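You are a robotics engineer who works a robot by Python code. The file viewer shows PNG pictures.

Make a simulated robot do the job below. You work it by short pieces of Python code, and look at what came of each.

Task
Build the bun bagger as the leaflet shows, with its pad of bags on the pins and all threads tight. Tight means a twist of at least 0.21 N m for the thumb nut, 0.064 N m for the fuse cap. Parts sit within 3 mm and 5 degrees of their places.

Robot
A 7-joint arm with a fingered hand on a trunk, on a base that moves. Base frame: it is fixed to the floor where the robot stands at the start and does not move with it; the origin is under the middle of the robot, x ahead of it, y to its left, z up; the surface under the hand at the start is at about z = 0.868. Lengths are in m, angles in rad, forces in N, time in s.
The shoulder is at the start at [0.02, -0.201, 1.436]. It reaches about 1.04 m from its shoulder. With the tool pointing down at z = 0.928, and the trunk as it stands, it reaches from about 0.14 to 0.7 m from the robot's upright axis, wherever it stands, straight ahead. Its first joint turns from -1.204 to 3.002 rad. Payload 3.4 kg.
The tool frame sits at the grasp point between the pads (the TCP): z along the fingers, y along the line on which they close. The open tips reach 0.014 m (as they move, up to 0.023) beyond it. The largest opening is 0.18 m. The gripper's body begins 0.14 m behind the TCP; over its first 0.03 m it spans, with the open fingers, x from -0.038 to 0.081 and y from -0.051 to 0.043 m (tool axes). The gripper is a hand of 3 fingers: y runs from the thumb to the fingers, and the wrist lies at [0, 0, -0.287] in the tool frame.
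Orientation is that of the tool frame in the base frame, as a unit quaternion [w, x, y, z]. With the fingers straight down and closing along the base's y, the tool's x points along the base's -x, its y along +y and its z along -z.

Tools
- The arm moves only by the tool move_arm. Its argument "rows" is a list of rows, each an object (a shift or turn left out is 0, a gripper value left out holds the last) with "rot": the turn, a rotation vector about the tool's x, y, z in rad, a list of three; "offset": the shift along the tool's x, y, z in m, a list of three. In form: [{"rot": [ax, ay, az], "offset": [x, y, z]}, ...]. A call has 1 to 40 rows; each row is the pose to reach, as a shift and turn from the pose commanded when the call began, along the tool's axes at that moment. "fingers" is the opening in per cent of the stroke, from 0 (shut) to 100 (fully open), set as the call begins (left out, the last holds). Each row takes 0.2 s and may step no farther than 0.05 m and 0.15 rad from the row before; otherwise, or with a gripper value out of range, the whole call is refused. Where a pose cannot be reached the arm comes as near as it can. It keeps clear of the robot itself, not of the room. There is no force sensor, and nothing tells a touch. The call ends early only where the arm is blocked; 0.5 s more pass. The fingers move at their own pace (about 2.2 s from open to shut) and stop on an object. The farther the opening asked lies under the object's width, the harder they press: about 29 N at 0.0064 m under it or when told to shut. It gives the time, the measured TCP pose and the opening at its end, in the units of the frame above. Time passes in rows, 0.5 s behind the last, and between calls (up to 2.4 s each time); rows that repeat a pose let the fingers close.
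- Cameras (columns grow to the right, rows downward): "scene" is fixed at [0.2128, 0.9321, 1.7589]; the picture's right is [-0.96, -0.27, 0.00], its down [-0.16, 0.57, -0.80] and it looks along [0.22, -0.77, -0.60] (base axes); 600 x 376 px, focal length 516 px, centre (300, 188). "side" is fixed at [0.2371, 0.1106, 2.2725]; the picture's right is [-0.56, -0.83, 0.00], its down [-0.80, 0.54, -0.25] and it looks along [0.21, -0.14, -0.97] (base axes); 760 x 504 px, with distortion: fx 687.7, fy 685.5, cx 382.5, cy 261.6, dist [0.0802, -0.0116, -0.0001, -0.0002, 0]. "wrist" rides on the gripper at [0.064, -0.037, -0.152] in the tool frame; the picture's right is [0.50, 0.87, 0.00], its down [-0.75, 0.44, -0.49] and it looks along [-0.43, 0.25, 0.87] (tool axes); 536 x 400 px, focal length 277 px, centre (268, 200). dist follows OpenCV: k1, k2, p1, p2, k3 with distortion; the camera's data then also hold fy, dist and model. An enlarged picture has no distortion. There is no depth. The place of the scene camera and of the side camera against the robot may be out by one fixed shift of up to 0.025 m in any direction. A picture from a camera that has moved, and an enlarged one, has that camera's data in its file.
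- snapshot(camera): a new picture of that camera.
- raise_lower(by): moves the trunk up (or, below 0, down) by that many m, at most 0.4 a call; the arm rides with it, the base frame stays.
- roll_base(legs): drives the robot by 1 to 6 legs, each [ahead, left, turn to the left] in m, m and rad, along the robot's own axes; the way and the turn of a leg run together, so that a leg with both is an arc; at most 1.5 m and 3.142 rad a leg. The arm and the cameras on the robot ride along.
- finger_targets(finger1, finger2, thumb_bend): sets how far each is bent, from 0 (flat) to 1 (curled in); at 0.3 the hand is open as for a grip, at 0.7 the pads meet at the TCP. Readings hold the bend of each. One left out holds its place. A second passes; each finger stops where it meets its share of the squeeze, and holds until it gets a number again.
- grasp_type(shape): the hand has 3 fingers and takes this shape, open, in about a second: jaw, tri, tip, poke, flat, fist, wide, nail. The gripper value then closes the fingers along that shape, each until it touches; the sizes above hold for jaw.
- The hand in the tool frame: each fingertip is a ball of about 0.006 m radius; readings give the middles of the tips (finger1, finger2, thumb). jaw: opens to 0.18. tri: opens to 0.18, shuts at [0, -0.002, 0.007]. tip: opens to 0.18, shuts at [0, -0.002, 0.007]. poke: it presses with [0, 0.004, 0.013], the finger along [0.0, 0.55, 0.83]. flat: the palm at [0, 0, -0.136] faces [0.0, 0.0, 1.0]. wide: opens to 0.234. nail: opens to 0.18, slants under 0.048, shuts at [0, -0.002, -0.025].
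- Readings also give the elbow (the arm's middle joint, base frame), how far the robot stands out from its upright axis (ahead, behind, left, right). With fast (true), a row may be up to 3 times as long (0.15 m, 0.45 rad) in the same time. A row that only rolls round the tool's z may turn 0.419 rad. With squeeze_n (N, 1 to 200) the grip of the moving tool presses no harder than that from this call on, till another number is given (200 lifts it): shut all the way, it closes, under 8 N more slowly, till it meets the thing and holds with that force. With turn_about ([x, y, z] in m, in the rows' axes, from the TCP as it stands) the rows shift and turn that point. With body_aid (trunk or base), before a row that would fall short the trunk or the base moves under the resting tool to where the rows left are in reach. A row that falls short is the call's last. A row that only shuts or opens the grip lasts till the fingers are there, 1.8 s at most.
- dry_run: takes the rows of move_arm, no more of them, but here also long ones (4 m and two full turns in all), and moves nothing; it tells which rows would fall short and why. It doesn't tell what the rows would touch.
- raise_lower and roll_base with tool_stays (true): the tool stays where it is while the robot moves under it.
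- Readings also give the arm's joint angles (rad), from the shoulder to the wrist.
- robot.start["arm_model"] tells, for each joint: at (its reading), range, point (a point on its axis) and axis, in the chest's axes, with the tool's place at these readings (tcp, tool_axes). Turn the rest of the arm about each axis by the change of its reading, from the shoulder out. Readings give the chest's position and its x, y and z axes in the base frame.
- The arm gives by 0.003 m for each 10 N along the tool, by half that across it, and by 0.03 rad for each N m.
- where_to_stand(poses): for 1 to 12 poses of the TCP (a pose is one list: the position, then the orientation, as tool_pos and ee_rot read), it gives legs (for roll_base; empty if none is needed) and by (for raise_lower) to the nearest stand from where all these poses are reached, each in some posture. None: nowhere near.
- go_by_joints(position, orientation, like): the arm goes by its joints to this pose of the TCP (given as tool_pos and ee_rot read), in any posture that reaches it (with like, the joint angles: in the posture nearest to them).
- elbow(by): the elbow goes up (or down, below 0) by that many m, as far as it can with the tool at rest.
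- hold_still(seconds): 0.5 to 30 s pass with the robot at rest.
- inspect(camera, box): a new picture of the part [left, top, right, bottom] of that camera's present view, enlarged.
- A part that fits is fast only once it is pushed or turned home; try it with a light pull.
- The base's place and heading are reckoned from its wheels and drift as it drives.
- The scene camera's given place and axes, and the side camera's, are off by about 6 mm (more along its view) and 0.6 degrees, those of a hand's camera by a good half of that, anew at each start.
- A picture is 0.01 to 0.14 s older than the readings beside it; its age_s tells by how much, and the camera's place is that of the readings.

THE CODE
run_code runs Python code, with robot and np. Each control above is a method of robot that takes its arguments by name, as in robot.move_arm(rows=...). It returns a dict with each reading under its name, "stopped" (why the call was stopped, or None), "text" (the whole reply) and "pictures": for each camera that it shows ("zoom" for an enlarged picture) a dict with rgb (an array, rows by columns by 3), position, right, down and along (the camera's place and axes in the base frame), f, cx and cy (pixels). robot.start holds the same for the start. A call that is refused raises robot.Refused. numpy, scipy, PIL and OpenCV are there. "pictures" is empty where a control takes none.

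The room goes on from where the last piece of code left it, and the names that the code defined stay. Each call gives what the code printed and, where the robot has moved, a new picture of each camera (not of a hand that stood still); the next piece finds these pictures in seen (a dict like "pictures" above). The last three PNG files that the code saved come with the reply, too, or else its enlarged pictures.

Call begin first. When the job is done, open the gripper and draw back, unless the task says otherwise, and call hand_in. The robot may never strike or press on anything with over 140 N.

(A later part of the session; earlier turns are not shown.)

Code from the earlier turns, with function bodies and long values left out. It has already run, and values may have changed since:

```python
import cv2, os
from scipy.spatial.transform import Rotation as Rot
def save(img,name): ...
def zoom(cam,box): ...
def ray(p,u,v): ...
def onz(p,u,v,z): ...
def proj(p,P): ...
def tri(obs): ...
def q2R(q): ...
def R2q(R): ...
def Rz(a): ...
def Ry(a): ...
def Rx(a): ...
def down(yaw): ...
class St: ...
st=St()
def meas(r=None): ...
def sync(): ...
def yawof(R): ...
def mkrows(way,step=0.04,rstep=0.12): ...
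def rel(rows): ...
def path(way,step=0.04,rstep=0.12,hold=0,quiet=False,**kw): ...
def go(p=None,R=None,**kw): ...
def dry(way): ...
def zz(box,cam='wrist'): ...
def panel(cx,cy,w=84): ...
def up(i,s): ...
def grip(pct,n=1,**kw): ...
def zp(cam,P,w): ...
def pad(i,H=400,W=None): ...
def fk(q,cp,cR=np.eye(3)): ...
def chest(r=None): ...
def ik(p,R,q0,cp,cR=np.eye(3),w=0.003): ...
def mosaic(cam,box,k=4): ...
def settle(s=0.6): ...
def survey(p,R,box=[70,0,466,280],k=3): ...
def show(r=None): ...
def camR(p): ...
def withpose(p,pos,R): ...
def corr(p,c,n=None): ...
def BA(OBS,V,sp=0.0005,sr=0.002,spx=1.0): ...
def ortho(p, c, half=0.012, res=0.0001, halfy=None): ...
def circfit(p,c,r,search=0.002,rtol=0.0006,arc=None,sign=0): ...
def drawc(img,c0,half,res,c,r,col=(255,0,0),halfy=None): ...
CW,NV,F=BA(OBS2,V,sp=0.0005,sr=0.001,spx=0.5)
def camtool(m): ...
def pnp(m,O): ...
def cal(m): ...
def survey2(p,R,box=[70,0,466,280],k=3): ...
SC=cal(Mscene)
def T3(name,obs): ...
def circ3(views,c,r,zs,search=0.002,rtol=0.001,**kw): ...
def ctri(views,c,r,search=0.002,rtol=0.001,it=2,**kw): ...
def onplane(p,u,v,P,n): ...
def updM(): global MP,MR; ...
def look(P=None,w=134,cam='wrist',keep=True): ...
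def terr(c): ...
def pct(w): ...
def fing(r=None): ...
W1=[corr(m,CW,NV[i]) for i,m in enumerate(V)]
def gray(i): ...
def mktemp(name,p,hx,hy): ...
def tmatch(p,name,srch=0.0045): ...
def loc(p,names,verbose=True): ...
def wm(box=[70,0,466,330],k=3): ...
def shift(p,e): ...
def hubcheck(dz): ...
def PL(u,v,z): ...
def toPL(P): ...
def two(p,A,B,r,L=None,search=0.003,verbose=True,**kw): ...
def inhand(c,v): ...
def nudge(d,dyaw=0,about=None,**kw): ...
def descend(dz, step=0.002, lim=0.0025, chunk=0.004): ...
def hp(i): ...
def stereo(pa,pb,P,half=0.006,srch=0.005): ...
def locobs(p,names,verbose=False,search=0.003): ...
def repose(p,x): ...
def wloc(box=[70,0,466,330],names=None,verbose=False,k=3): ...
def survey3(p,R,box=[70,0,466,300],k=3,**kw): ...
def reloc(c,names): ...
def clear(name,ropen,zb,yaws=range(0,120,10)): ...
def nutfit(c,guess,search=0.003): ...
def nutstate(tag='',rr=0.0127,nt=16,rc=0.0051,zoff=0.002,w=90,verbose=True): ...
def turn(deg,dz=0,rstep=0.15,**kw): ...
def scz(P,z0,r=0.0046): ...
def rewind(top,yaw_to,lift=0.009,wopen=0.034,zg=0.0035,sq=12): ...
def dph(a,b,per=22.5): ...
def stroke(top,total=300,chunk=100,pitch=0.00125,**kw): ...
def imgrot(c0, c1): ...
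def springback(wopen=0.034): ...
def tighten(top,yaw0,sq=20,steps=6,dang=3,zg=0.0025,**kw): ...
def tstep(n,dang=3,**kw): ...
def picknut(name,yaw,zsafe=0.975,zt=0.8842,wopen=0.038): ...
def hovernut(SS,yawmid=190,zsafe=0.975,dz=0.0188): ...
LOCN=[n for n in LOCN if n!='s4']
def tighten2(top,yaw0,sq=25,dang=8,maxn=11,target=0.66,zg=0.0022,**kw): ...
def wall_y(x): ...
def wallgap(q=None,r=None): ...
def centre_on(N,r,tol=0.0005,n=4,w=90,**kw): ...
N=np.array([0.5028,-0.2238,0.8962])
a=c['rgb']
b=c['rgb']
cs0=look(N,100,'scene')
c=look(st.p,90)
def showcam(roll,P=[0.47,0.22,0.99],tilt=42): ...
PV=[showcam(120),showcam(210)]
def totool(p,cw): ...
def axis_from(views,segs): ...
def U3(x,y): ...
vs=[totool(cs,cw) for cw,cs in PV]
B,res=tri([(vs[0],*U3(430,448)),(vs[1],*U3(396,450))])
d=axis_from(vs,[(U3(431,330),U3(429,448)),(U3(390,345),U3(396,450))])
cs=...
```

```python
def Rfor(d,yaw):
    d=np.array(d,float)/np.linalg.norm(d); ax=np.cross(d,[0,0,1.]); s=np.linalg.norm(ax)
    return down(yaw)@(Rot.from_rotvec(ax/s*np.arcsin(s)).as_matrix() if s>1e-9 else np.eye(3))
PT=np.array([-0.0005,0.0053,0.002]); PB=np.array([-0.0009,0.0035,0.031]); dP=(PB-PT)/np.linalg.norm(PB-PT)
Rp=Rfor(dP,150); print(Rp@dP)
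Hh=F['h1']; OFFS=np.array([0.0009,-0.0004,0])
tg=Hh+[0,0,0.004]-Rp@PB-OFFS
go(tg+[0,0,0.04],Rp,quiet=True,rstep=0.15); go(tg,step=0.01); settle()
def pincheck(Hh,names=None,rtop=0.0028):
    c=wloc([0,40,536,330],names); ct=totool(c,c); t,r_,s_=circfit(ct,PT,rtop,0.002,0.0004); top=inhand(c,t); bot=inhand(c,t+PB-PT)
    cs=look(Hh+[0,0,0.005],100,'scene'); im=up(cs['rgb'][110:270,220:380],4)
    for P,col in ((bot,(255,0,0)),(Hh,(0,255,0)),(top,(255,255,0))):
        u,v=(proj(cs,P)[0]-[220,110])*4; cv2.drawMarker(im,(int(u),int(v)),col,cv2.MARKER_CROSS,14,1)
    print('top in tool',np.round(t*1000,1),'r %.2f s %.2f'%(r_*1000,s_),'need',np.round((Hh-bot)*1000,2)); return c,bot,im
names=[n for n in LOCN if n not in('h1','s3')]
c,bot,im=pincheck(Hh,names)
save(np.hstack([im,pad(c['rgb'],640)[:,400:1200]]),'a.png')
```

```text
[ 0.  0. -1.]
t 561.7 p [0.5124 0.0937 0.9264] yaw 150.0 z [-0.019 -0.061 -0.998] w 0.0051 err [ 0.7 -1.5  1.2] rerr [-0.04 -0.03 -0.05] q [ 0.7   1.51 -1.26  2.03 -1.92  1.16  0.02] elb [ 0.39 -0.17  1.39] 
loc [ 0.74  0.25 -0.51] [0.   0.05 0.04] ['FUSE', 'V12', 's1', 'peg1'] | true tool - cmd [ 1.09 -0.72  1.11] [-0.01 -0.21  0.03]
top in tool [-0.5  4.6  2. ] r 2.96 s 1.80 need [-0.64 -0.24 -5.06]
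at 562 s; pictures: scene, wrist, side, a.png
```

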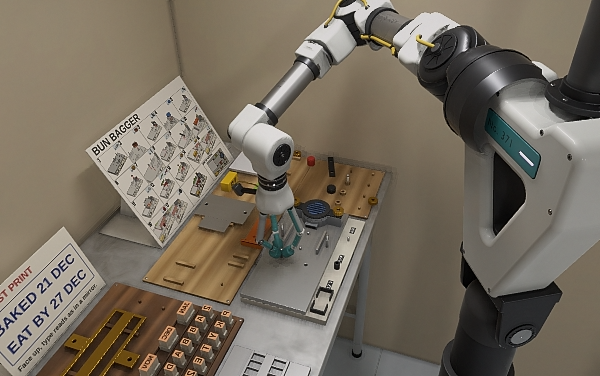

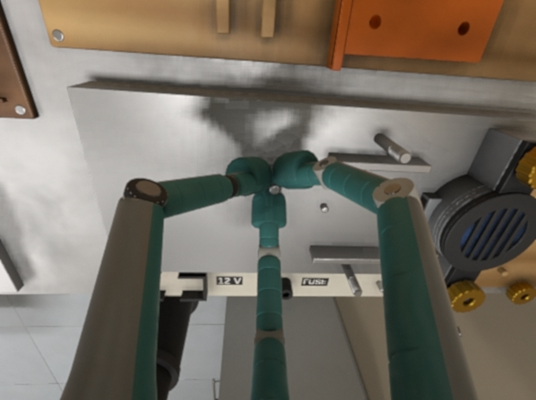

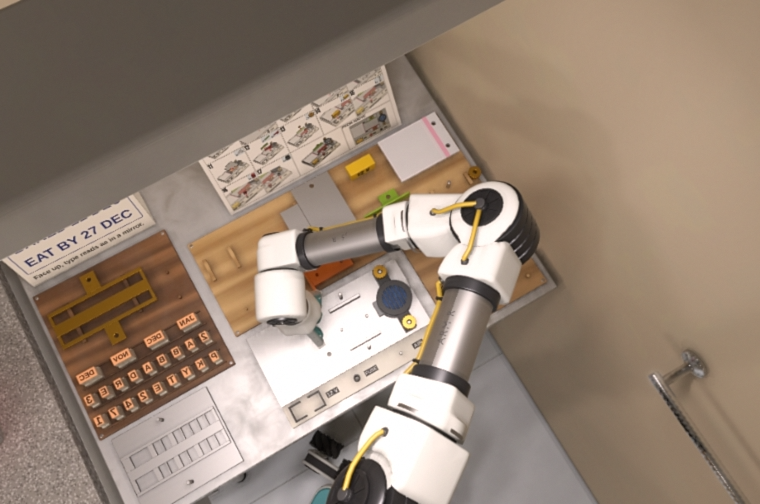

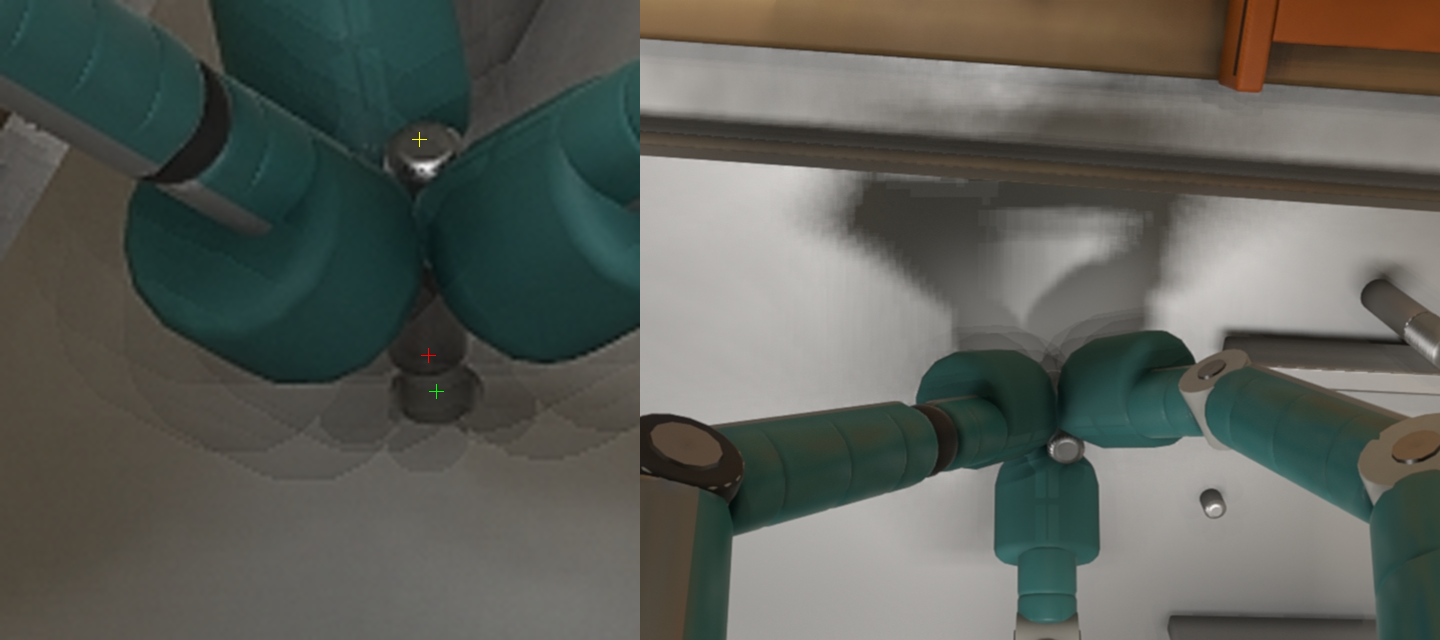

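```python
nudge([-0.0007,-0.0002,-0.002],quiet=True)
descend(0.009,chunk=0.003,step=0.001,lim=0.003)
c,bot,im=pincheck(Hh,names); ims=[im]
save(np.hstack(ims),'a.png')
```

```text
z cmd 0.9202 held up 0.4 mm, xy err [ 0.7 -1.3] rot [-0.13 -0.22  0.01] w 0.0052
  z cmd 0.9172 held up 0.8 mm, xy err [ 0.9 -0.5] rot [-0.05 -0.15 -0.01] w 0.0052
  z cmd 0.9142 held up 2.7 mm, xy err [ 0.6 -0.5] rot [-0.11 -0.17  0.04] w 0.0054
loc [0.51 0.11 0.19] [0.01 0.02 0.01] ['FUSE', 'V12', 's1', 'peg1'] | true tool - cmd [ 1.1  -0.39  2.9 ] [-0.09 -0.15  0.05]
top in tool [-0.7  4.9  2. ] r 2.98 s 1.78 need [ 0.4  -0.22  4.13]
at 566 s; pictures: scene, wrist, side, a.png
```

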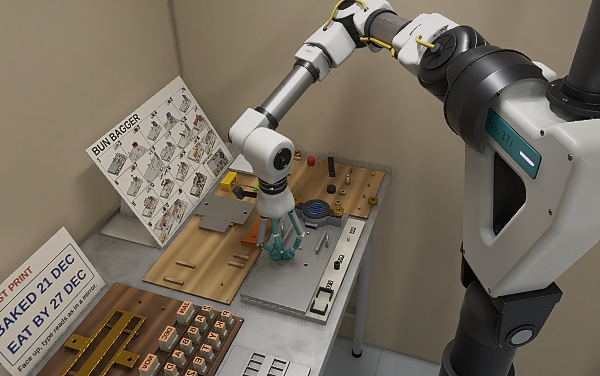

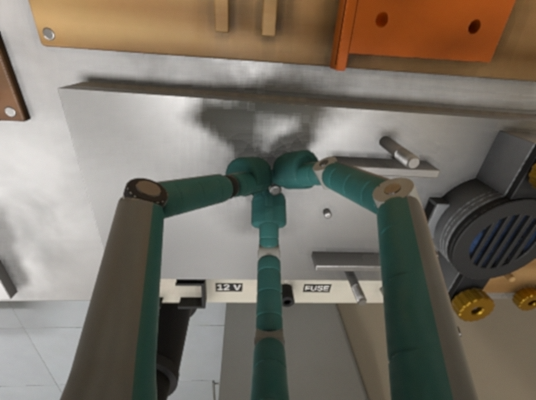

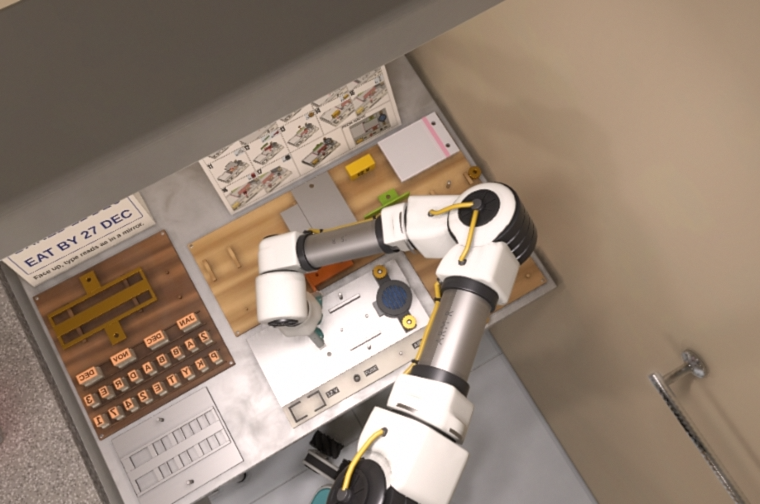

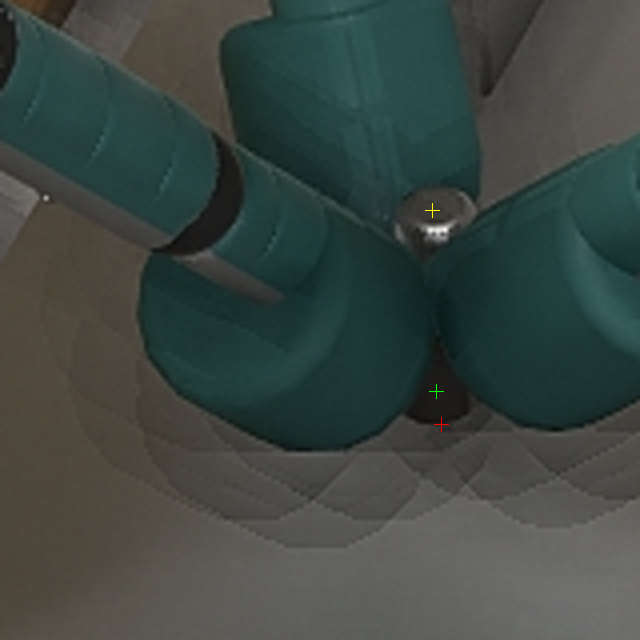

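```python
row=[];
for i in (0,1,3,7,8):
    p=W1[i]; col=[]
    for k in ('h1','h2'):
        o=ortho(p,F[k],0.007,0.00005).astype(np.float32); ce=o[90:190,90:190]; o=np.clip((o-np.percentile(ce,1)+8)*255/(np.percentile(ce,99)-np.percentile(ce,1)+25),0,255); col.append(o)
        print(i,k,'slope',np.round((F[k]-p['position'])[:2]/(p['position'][2]-F[k][2]),3))
    row.append(np.vstack(col))
save(np.hstack(row),'a.png')
```

```text
0 h1 slope [-0.201 -0.106]
0 h2 slope [-0.398 -0.09 ]
1 h1 slope [-0.141 -0.162]
1 h2 slope [-0.337 -0.147]
3 h1 slope [-0.108  0.382]
3 h2 slope [-0.317  0.399]
7 h1 slope [-0.078  0.181]
7 h2 slope [-0.285  0.197]
8 h1 slope [-0.151  0.413]
8 h2 slope [-0.378  0.431]
at 566 s; pictures: a.png
```

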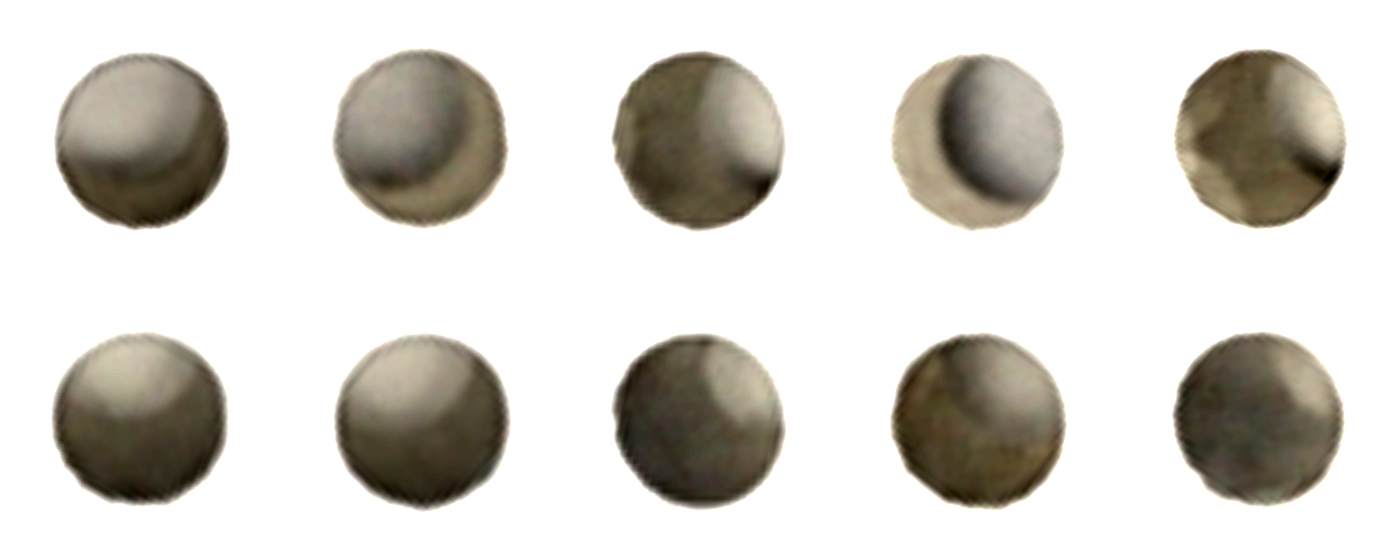

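```python
nudge([0,0,0.0015],quiet=True)
grip(pct(0.026),3); settle(0.5)
nudge([0,0,0.02],step=0.006,quiet=True); go([Hh[0],Hh[1],0.945],down(150),quiet=True); settle()
def pinpose(Hh,ztop,names=None):
    c=wloc([0,40,536,330],names); c2=look([Hh[0],Hh[1],ztop],90); c2=repose(c2,c['x']); cs=look(Hh+[0,0,0.01],100,'scene')
    t,_=ctri([c2,cs],[Hh[0],Hh[1],ztop],0.0029,0.004,0.0004); print('top - hole',np.round((t-Hh)*1000,1))
    return t,np.hstack([up(cs['rgb'][110:270,220:380],2.5),c2['rgb']])
t,im=pinpose(Hh,0.912,names); save(im,'a.png')
```

```text
loc [ 1.25 -0.31 -0.41] [-0.02 -0.   -0.  ] ['FUSE', 'V12', 's2', 's1', 'peg1'] | true tool - cmd [ 1.12 -0.59  1.11] [-0.12  0.12  0.03]
[0.5092 0.0907 0.9146] r [2.86, 2.94] [[-0.1, -0.2], [0.1, -0.0]]
top - hole [-0.3  0.3 24.1]
at 571 s; pictures: scene, wrist, side, a.png
```

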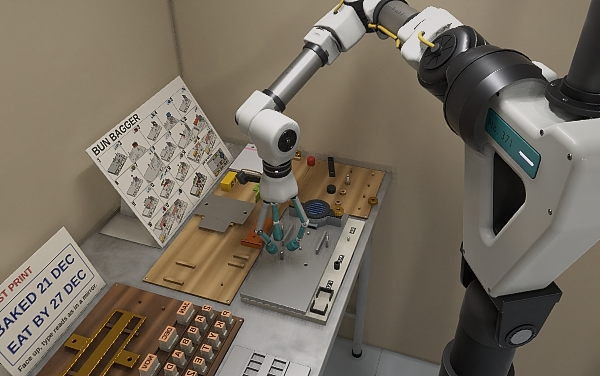

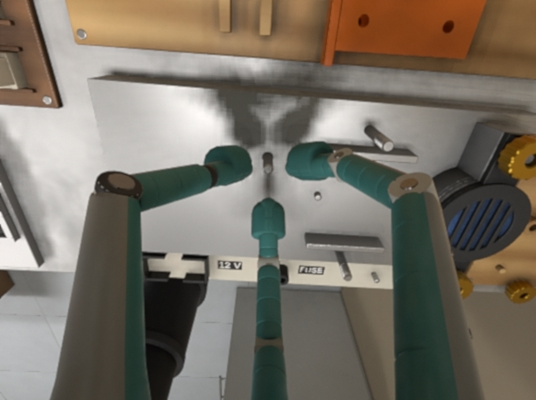

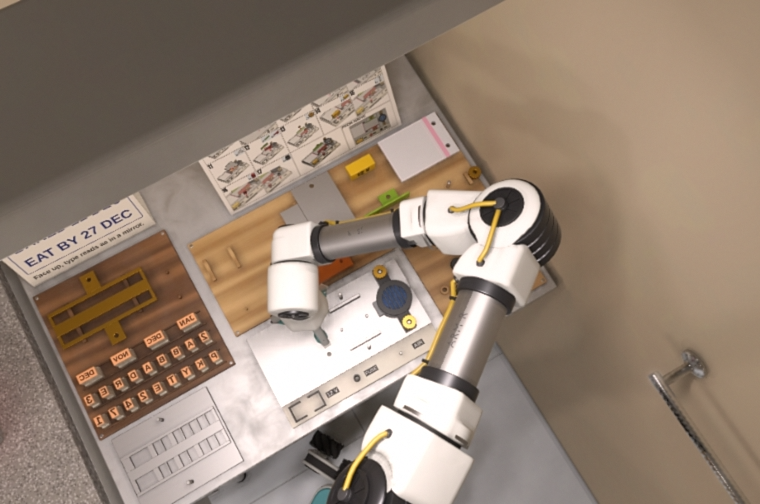

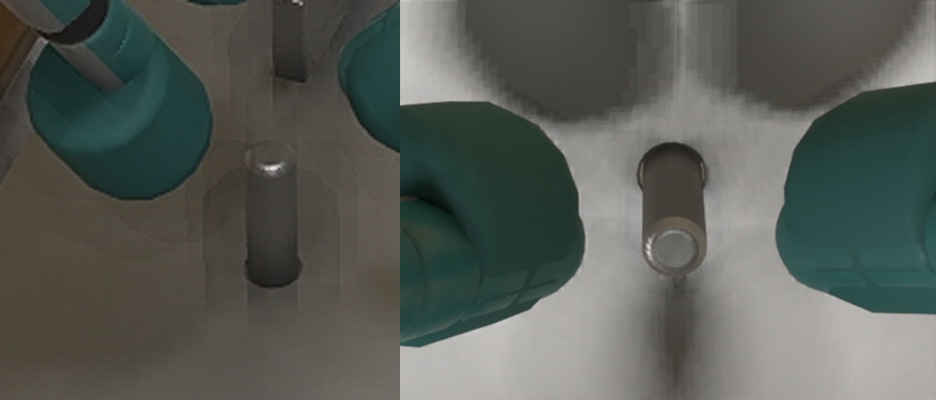

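```python
def pressat(P,yaw=150,depth=0.016,lim=0.008,chunk=0.002,tip=np.array([0,0.003,0.0125])):
    R=down(yaw); t=np.array(P,float)-R@tip-OFFS
    go(t+[0,0,0.012],R,quiet=True); grip(0,1,squeeze_n=200); settle(0.6); fing()
    go(t+[0,0,0.002],step=0.005,quiet=True); done=0
    while done<depth:
        go(st.p+[0,0,-chunk],step=0.001,quiet=True); done+=chunk
        c=look(w=536,keep=False); u=c['tp'][2]-st.p[2]; tips=np.array(st.r['fingertips'])
        print('  cmd %.4f up %.1f tipz %.4f'%(st.p[2],u*1000,c['tp'][2]-tips[:,2].mean()-0.006),'xy',np.round((c['tp']-st.p)[:2]*1000,1),'w',st.r['width'],np.round(tips*1000).tolist())
        if u>lim or st.r['stopped']: break
    im=look(P,100,'scene')['rgb']
    go(st.p+[0,0,done+0.012],step=0.005,quiet=True); return im
im0=pressat(t,depth=0.016,lim=0.0065)
grip(pct(0.026),1); go([Hh[0],Hh[1],0.94],quiet=True); settle()
t,im=pinpose(Hh,0.910,names); save(np.hstack([im,pad(im0)]),'a.png')
```

```text
w 0.0 bend [0.7, 0.7, 0.73] tips [[0.0042, 0.0045, 0.0072], [-0.0031, 0.0041, 0.0066], [-0.0001, -0.0012, 0.0053]]
  cmd 0.9271 up 2.6 tipz 0.9171 xy [ 1.3 -1.4] w 0.0 [[4.0, 4.0, 8.0], [-3.0, 4.0, 7.0], [0.0, -2.0, 5.0]]
  cmd 0.9251 up 4.1 tipz 0.9163 xy [ 0.8 -1.9] w 0.0 [[4.0, 3.0, 8.0], [-4.0, 3.0, 7.0], [-0.0, -3.0, 6.0]]
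  cmd 0.9231 up 4.4 tipz 0.9142 xy [ 0.2 -1.3] w 0.0 [[5.0, 3.0, 8.0], [-4.0, 3.0, 7.0], [0.0, -4.0, 7.0]]
  cmd 0.9211 up 6.1 tipz 0.9142 xy [ 0.4 -0.1] w 0.0 [[5.0, 3.0, 8.0], [-4.0, 3.0, 7.0], [-0.0, -4.0, 6.0]]
  cmd 0.9191 up 3.8 tipz 0.9101 xy [ 1.3 -0.3] w 0.0 [[5.0, 3.0, 8.0], [-3.0, 4.0, 6.0], [-0.0, -2.0, 6.0]]
  cmd 0.9171 up 5.0 tipz 0.9097 xy [ 0.8 -2. ] w 0.0 [[5.0, 3.0, 8.0], [-2.0, 4.0, 6.0], [-0.0, -1.0, 5.0]]
  cmd 0.9151 up 7.0 tipz 0.9096 xy [ 1.  -1.9] w 0.0 [[5.0, 3.0, 8.0], [-3.0, 4.0, 6.0], [-0.0, -1.0, 5.0]]
loc [0.89 0.82 0.36] [-0.    0.03  0.01] ['FUSE', 'V12', 's2', 's1', 'peg1'] | true tool - cmd [ 0.64 -1.34  0.99] [-0.09  0.12  0.01]
[0.5095 0.0917 0.9079] r [3.03, 2.88] [[-2.9, -4.1], [1.4, -0.8]]
top - hole [-0.   1.3 17.4]
at 585 s; pictures: scene, wrist, side, a.png
```

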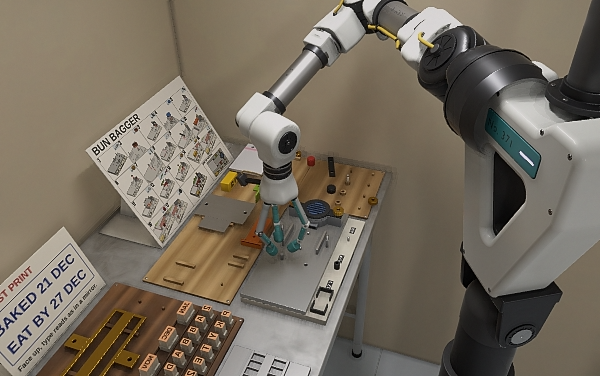

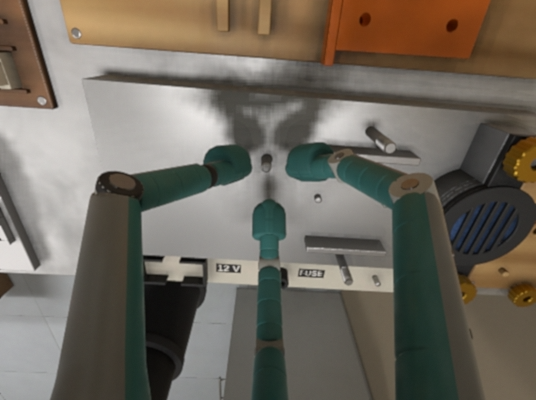

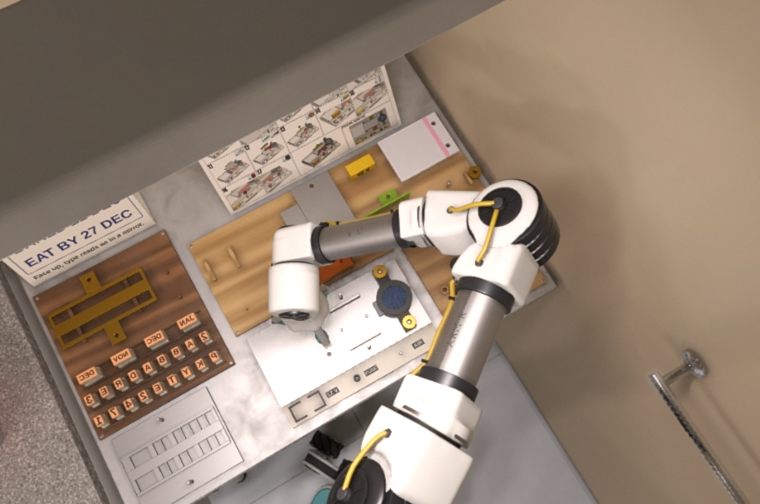

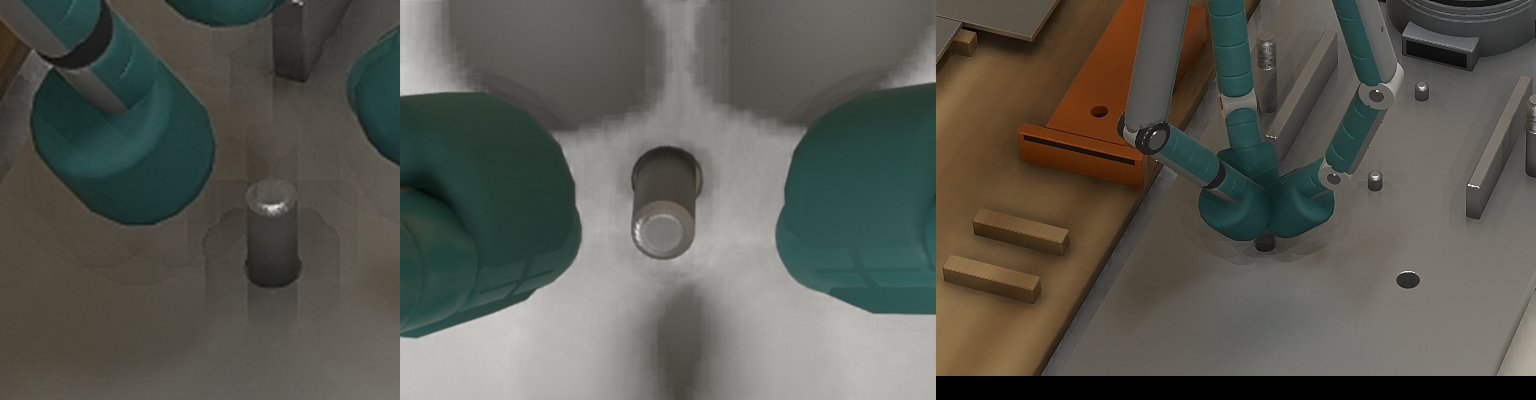

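```python
def lean(deg,yaw,az=86):
    # wrist leans toward azimuth az
    return Rz(az)@Ry(deg)@Rz(-az)@down(yaw)
def predict(p,R,q=None):
    q=np.array(st.r['joint angles']) if q is None else q
    for pi,Ri in mkrows([(np.array(p,float),R)],0.06,0.3): q,e=ik(pi,Ri,q,*chest(),w=0.01)
    print('ik err %.4f'%e,np.round(q,2),wallgap(q)); return q
N=F['pin1']=np.array([0.6124,-0.3105,0.8968])
print(lean(7,180)[:,2])
go([Hh[0],Hh[1],0.98],quiet=True)
go([0.58,-0.20,0.975],lean(7,180),fingers=pct(0.024)); print(wallgap())
predict([N[0],N[1]+0.007,0.95],lean(7,180)); predict([N[0],N[1],0.899],lean(7,180))
```

```text
[-0.00850118 -0.12157248 -0.99254615]
t 587.7 p [ 0.5803 -0.2021  0.9768] yaw 180.0 z [-0.01  -0.122 -0.993] w 0.0255 err [ 0.3 -2.1  1.8] rerr [-0.01  0.08 -0.01] q [ 0.69  1.87 -1.43  1.55 -1.42  0.9  -1.42] elb [ 0.31 -0.21  1.49] 
{'house': 0.143, 'elbow': 0.073, 'palm': 0.183, 'cam': 0.263, 'knuck': 0.182}
ik err 0.0004 [ 0.72  1.75 -1.57  1.14 -1.16  0.88 -1.81] {'house': 0.044, 'elbow': 0.081, 'palm': 0.082, 'cam': 0.163, 'knuck': 0.081}
ik err 0.0004 [ 0.67  1.65 -1.64  1.03 -1.04  0.79 -1.89] {'house': 0.035, 'elbow': 0.091, 'palm': 0.075, 'cam': 0.156, 'knuck': 0.074}
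at 588 s; pictures: scene, wrist, side
```

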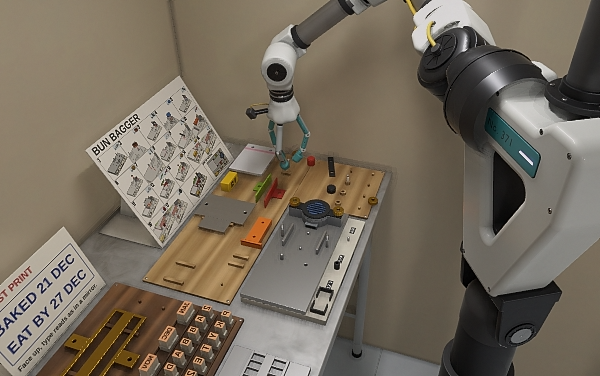

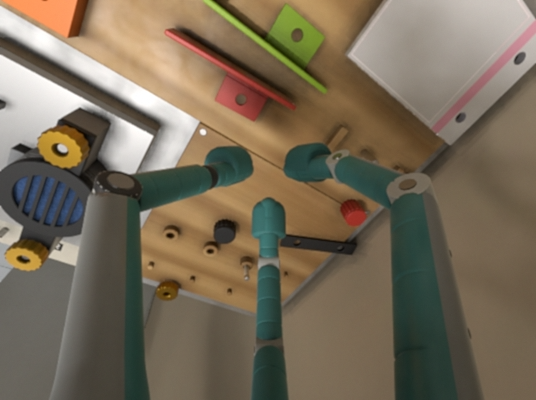

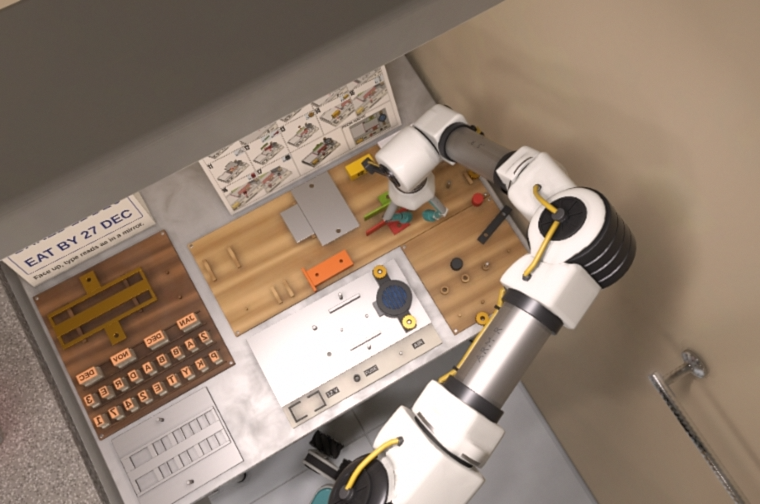

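```python
R5=lean(5.5,180)
go([0.605,-0.275,0.955],R5,step=0.02); print(wallgap())
go([N[0],N[1]+0.003,0.925],step=0.01); settle(); print(wallgap())
c=look(N,110); cs=look(N,100,'scene'); terr(c)
n_,_=ctri([c,cs],N,0.0029,0.003,0.0004); print(circfit(c,N,0.0029,0.003,0.0004))
save(np.hstack([c['rgb'],pad(cs['rgb']),ortho(c,N,0.02,0.0001)]),'a.png')
```

```text
t 589.8 p [ 0.6039 -0.2764  0.9552] yaw 179.7 z [-0.008 -0.1   -0.995] w 0.0255 err [-1.1 -1.4  0.2] rerr [-0.24  0.06 -0.23] q [ 0.71  1.8  -1.54  1.26 -1.19  0.87 -1.74] elb [ 0.32 -0.2   1.47] 
{'house': 0.068, 'elbow': 0.077, 'palm': 0.107, 'cam': 0.188, 'knuck': 0.108}
t 591.4 p [ 0.6116 -0.3077  0.926 ] yaw 179.7 z [-0.008 -0.098 -0.995] w 0.0255 err [-0.8 -0.2  1. ] rerr [-0.13  0.06 -0.23] q [ 0.7   1.72 -1.62  1.1  -1.06  0.83 -1.88] elb [ 0.34 -0.2   1.44] 
{'house': 0.033, 'elbow': 0.084, 'palm': 0.075, 'cam': 0.156, 'knuck': 0.076}
camera-derived tool [ 0.6144 -0.3083  0.9269] minus cmd [ 1.97 -0.75  1.93] [-0.31 -0.11 -0.13]
[ 0.6112 -0.3128  0.8927] r [2.93, 2.28] [[0.6, 4.1], [-1.0, 0.7]]
(array([ 0.61328608, -0.311066  ,  0.8968    ]), np.float64(0.002862484143372659), np.float64(1.379841685295105))
at 592 s; pictures: scene, wrist, side, a.png
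```

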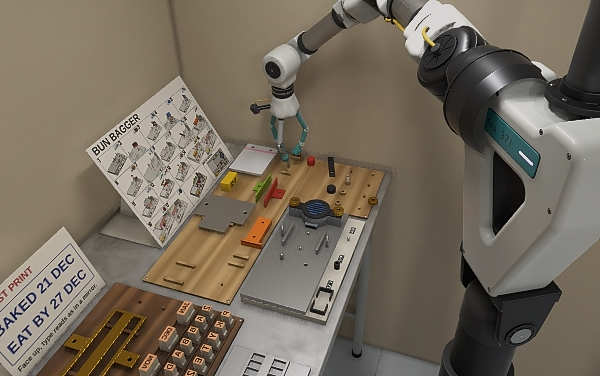

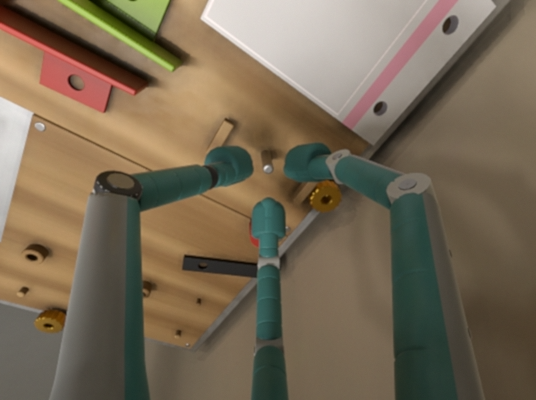

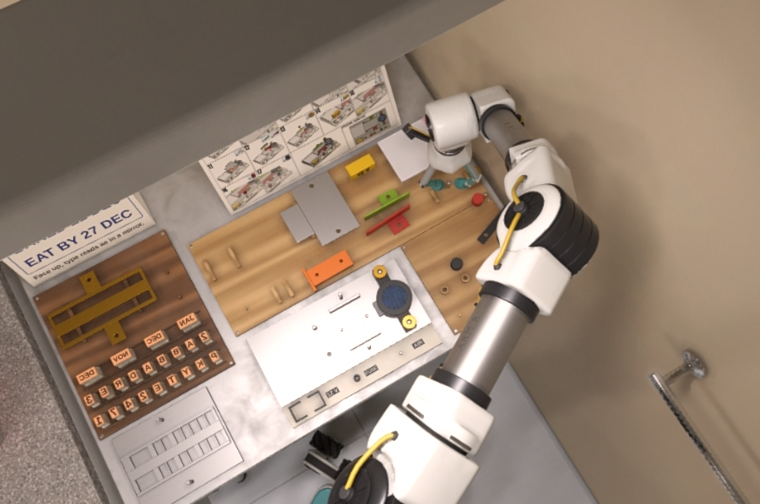

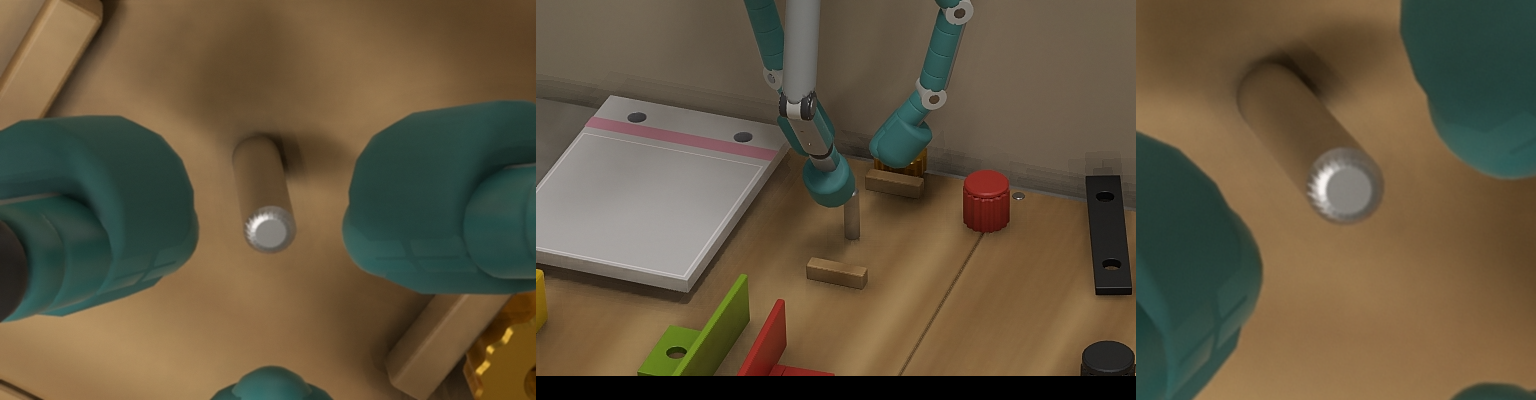

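```python
def centre_on(N,r,tol=0.0005,n=4,w=90,search=0.003,**kw):
    for i in range(n):
        c=look(N,w); n_,r_,s_=circfit(c,N,r,search,0.0005,**kw)
        o=np.array(c['position']); dzw=(N[2]-st.p[2]); d=n_-o; P=o+d*((c['tp'][2]+dzw)-o[2])/d[2]; off=P-inhand(c,[0,0,0.007]); off[2]=0
        print('  centre off',np.round(off[:2]*1000,2),'r %.2f s %.2f'%(r_*1000,s_),'cam z-cmd %.1f'%((c['tp'][2]-st.p[2])*1000))
        if np.linalg.norm(off)<tol or i==n-1: return c
        nudge(off*0.7,quiet=True); settle(0.5)
N=np.array([0.613,-0.311,0.8968])
go([0.6114,-0.3097,0.8992],step=0.006); settle(); print(wallgap())
c=centre_on(N,0.0029); a=c['rgb']
grip(pct(0.013),1,squeeze_n=200); fing(); grip(pct(0.0045),1); settle(0.8); fing()
c=look(N,90); b=c['rgb']; print(circfit(totool(c,c),np.array([0,0,0.002]),0.0029,0.003,0.0005))
nudge([0,0.002,0.03],step=0.005,quiet=True); settle(); fing()
c=look(st.p,90); print(circfit(totool(c,c),np.array([0,0,0.002]),0.0029,0.003,0.0005)); cs=look(st.p-[0,0,0.01],100,'scene')
save(np.vstack([np.hstack([a,b,c['rgb']]),pad(cs['rgb'],400,1608)]),'a.png')
```

```text
t 593.4 p [ 0.6116 -0.3099  0.899 ] yaw 179.7 z [-0.008 -0.1   -0.995] w 0.0255 err [ 0.2 -0.2 -0.2] rerr [-0.24  0.06 -0.23] q [ 0.68  1.66 -1.67  1.05 -0.99  0.78 -1.92] elb [ 0.35 -0.19  1.42] 
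{'house': 0.03, 'elbow': 0.089, 'palm': 0.073, 'cam': 0.154, 'knuck': 0.074}
  centre off [0.7  0.69] r 2.90 s 1.14 cam z-cmd 1.1
  centre off [-0.08  0.38] r 2.90 s 1.15 cam z-cmd 0.5
w 0.0124 bend [0.67, 0.67, 0.67] tips [[0.0112, 0.0061, 0.0081], [-0.0108, 0.0066, 0.0072], [0.0, -0.0134, 0.0067]]
w 0.009 bend [0.7, 0.7, 0.68] tips [[0.0064, 0.0041, 0.0064], [-0.0046, 0.0036, 0.0061], [-0.0004, -0.0072, 0.005]]
(array([ 0.00116689, -0.00055234,  0.002     ]), np.float64(0.0024483180952337103), np.float64(1.3892920017242432))
w 0.009 bend [0.7, 0.7, 0.68] tips [[0.0064, 0.0041, 0.0064], [-0.0055, 0.0029, 0.006], [0.0001, -0.0078, 0.0044]]
(array([ 0.00099366, -0.00080261,  0.002     ]), np.float64(0.002459904631823224), np.float64(1.4579466581344604))
at 600 s; pictures: scene, wrist, side, a.png
```

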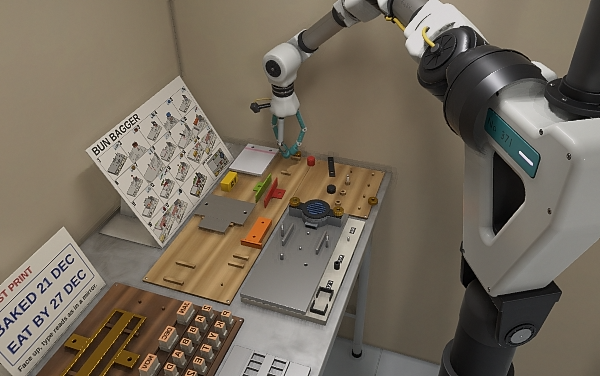

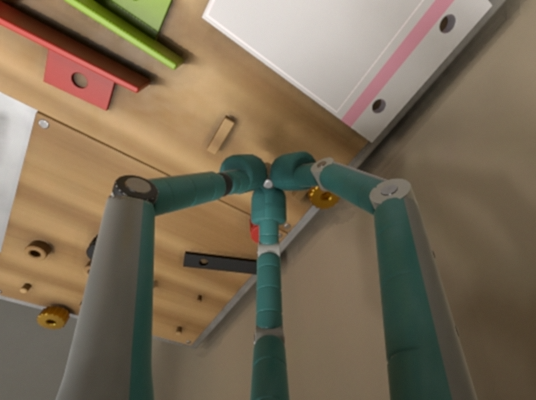

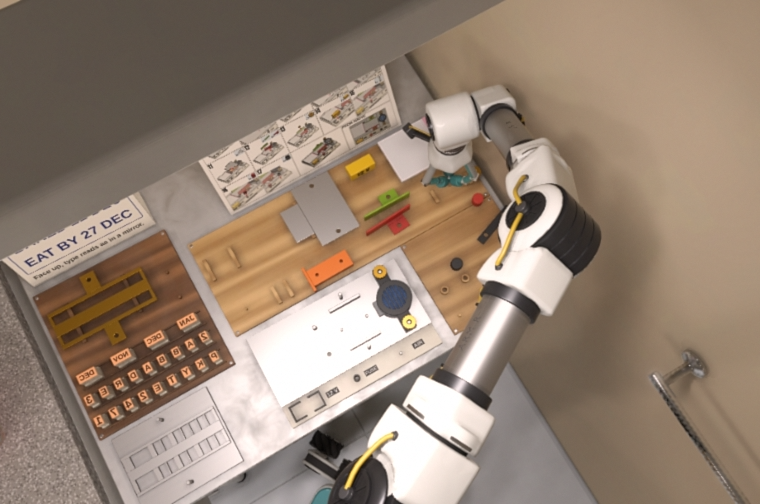

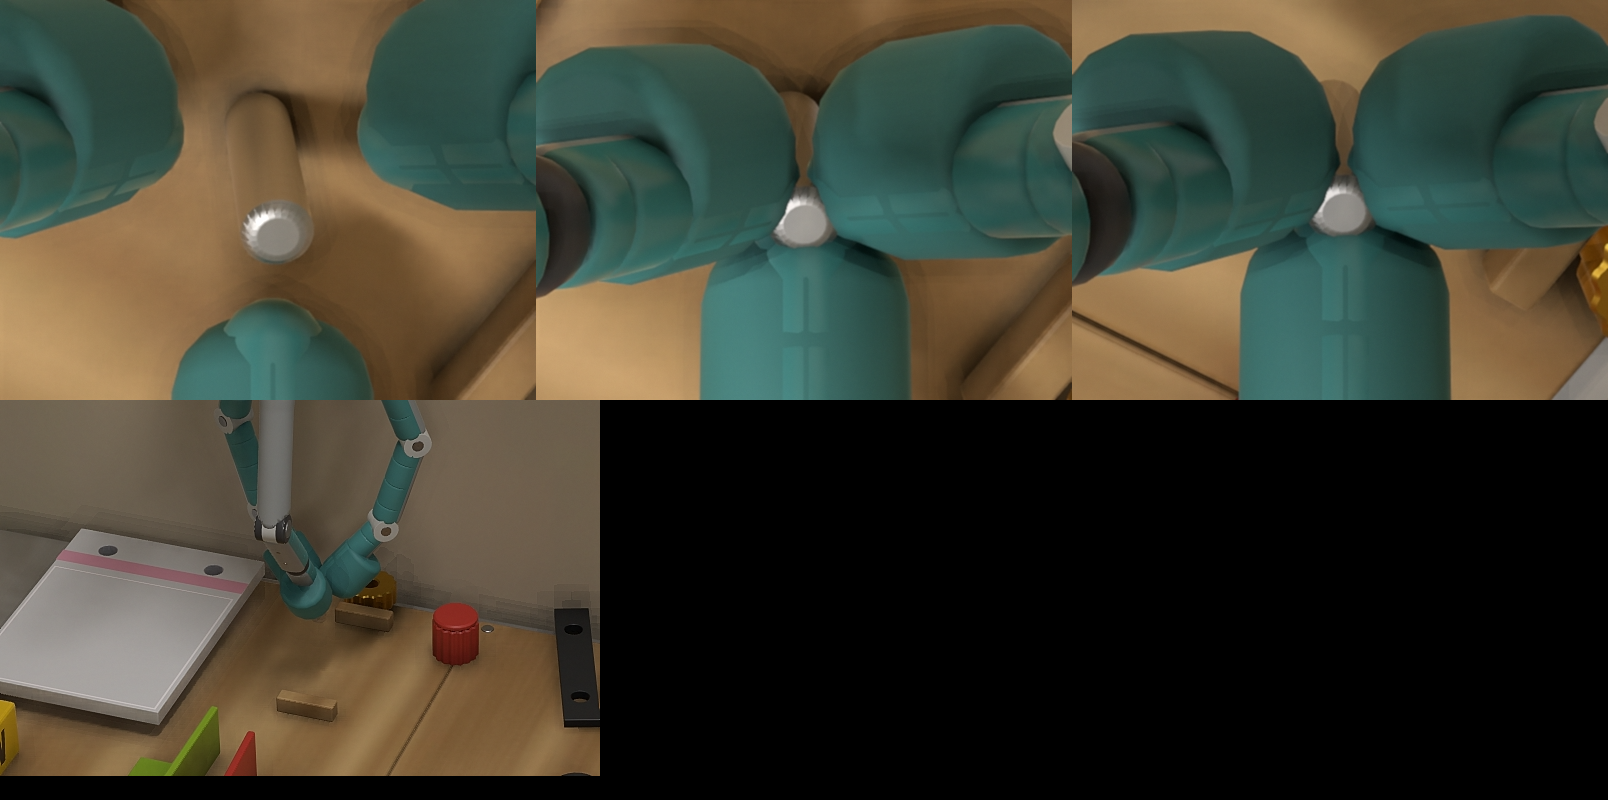

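```python
go([0.60,-0.25,0.975],step=0.02,quiet=True)
go([0.52,0.0,0.99],down(150),step=0.035,quiet=True)
go([0.47,0.18,0.99],step=0.035,quiet=True)
PV=[showcam(120),showcam(210)]
show(); fing()
save(np.vstack([np.hstack([up(pad(cs['rgb'])[100:300,200:400],3),pad(cw['rgb'],600)]) for cw,cs in PV]),'a.png')
```

```text
t 614.4 p [0.4699 0.2194 0.989 ] yaw 207.4 z [-0.223  0.629 -0.745] w 0.0094 err [-0.1 -0.6 -1. ] rerr [-0.19  0.08  0.09] q [ 0.52  1.63 -1.36  1.97 -0.79  0.64 -2.03] elb [ 0.36 -0.19  1.42] 
w 0.0094 bend [0.7, 0.7, 0.68] tips [[0.0065, 0.0021, 0.0054], [-0.0054, 0.0024, 0.0042], [0.0002, -0.0079, 0.0061]]
at 614 s; pictures: scene, wrist, side, a.png
```

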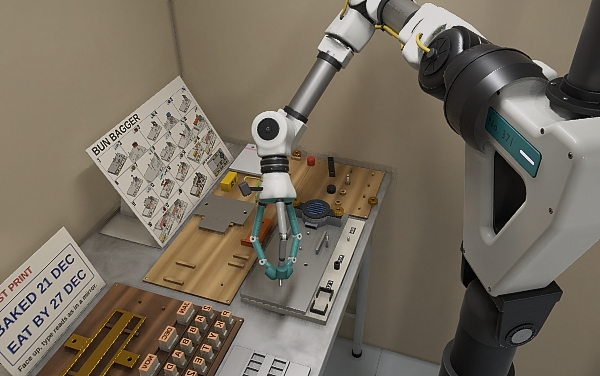

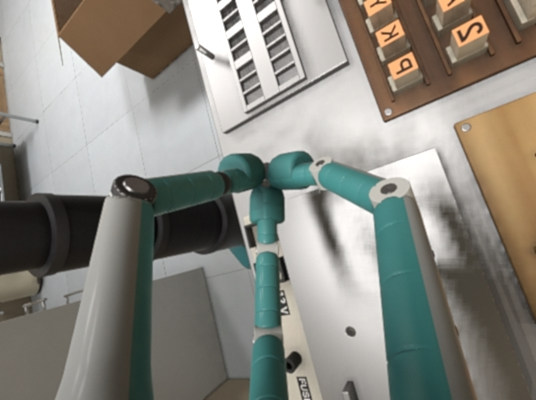

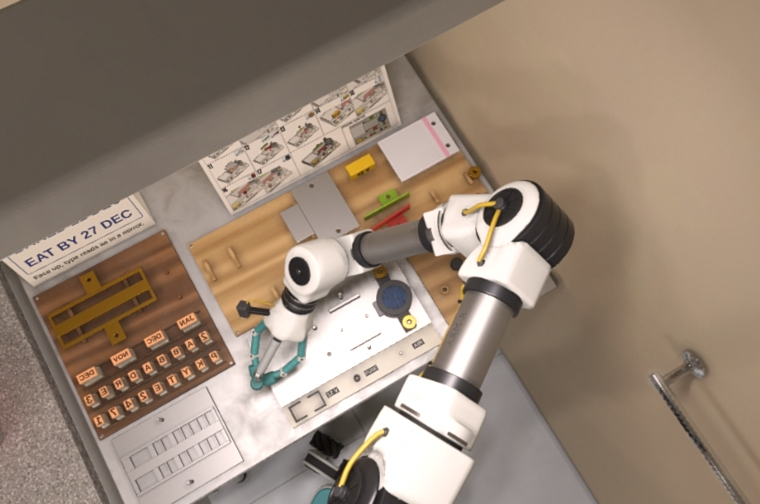

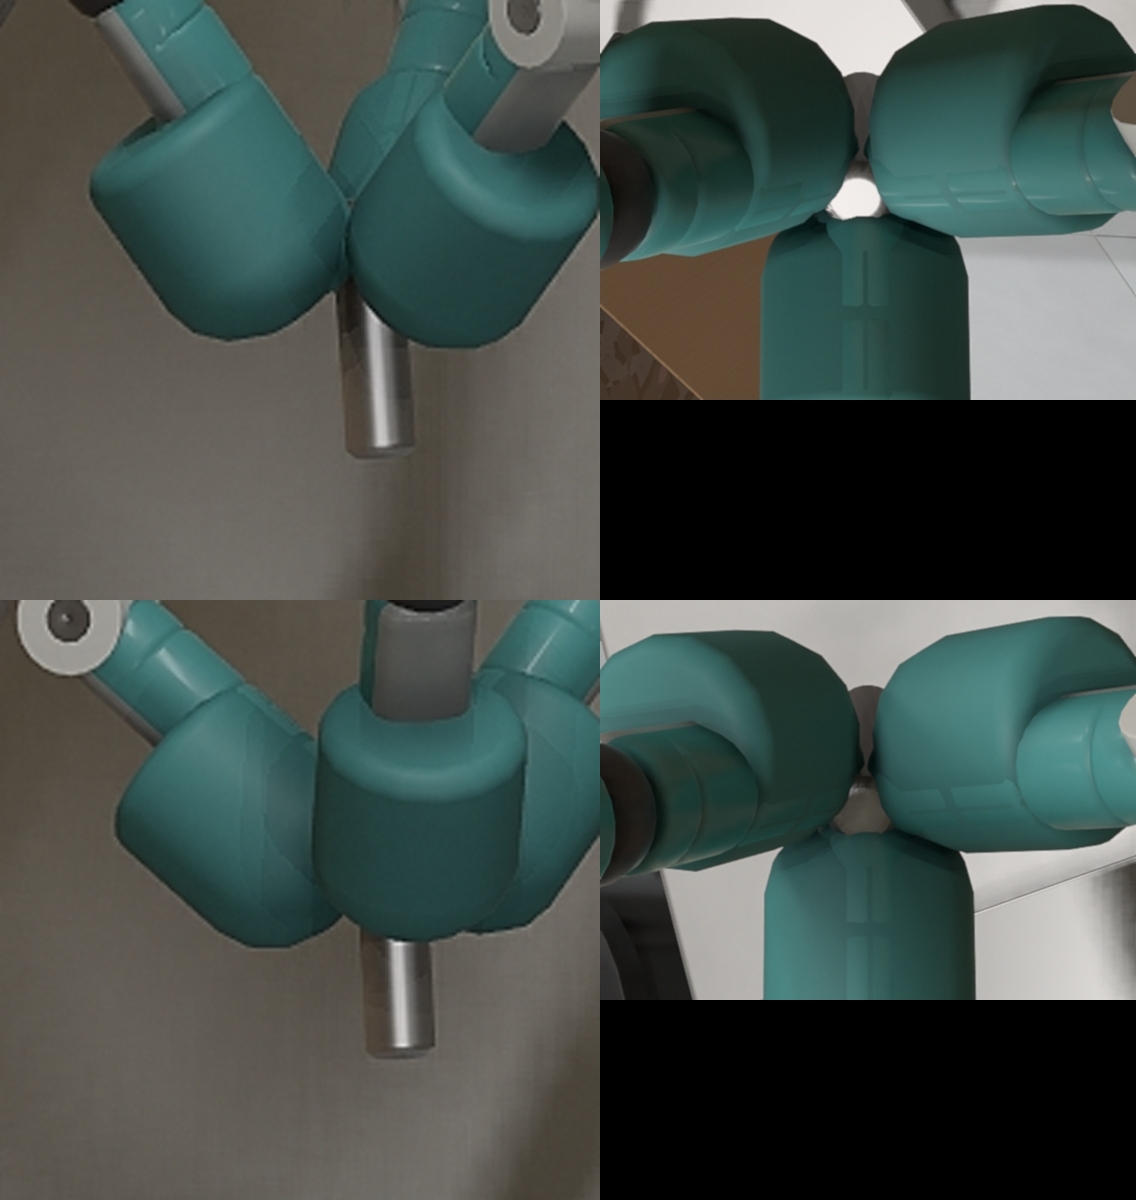

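```python
vs=[totool(cs,cw) for cw,cs in PV]
B,res=tri([(vs[0],*U3(381,456)),(vs[1],*U3(401,455))]); print(B,res)
d=axis_from(vs,[(U3(372,320),U3(381,456)),(U3(396,340),U3(401,455))]); print(d)
for cw,cs in PV:
    ct=totool(cw,cw); print(circfit(ct,np.array([0,-0.001,0.0027]),0.0027,0.002,0.0004))
PB=B.copy(); PT=B-d*0.0298; print(PT)
Rp=Rfor(d,150); Hh=F['h2']; names=[n for n in LOCN if n not in('h1','h2','s3')]
tg=Hh+[0,0,0.004]-Rp@PB-OFFS
go(tg+[0,0,0.04],Rp,quiet=True,rstep=0.15); go(tg,step=0.012); settle()
c,bot,im=pincheck(Hh,names,0.0027)
save(np.hstack([im,pad(c['rgb'],640)[:,400:1200]]),'a.png')
```

```text
[ 0.00058197 -0.00175326  0.03156173] [array([-0. ,  0.1]), array([-0. , -0.1])]
[-0.0008759   0.02218939  0.9997534 ]
(array([ 0.00049786, -0.00199558,  0.0027    ]), np.float64(0.002336255429610222), np.float64(1.8909538984298706))
(array([ 0.00035491, -0.00262936,  0.0027    ]), np.float64(0.0027792083544487616), np.float64(0.9245965480804443))
[ 0.00060807 -0.00241451  0.00176908]
t 618.2 p [0.4482 0.0934 0.9264] yaw 149.9 z [ 0.01   0.016 -1.   ] w 0.0093 err [ 1.  -0.2  0.3] rerr [-0.17  0.08 -0.13] q [ 0.45  1.63 -1.16  2.21 -2.    0.97  0.15] elb [ 0.37 -0.19  1.43] 
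loc [-0.6  -0.55  0.92] [0.01 0.06 0.11] ['FUSE', 'V12', 'peg1', 'peg2'] | true tool - cmd [ 1.14 -1.09  0.27] [-0.29  0.17 -0.02]
top in tool [-0.4 -3.3  1.8] r 2.74 s 1.08 need [ 0.27 -0.41 -4.27]
at 619 s; pictures: scene, wrist, side, a.png
```

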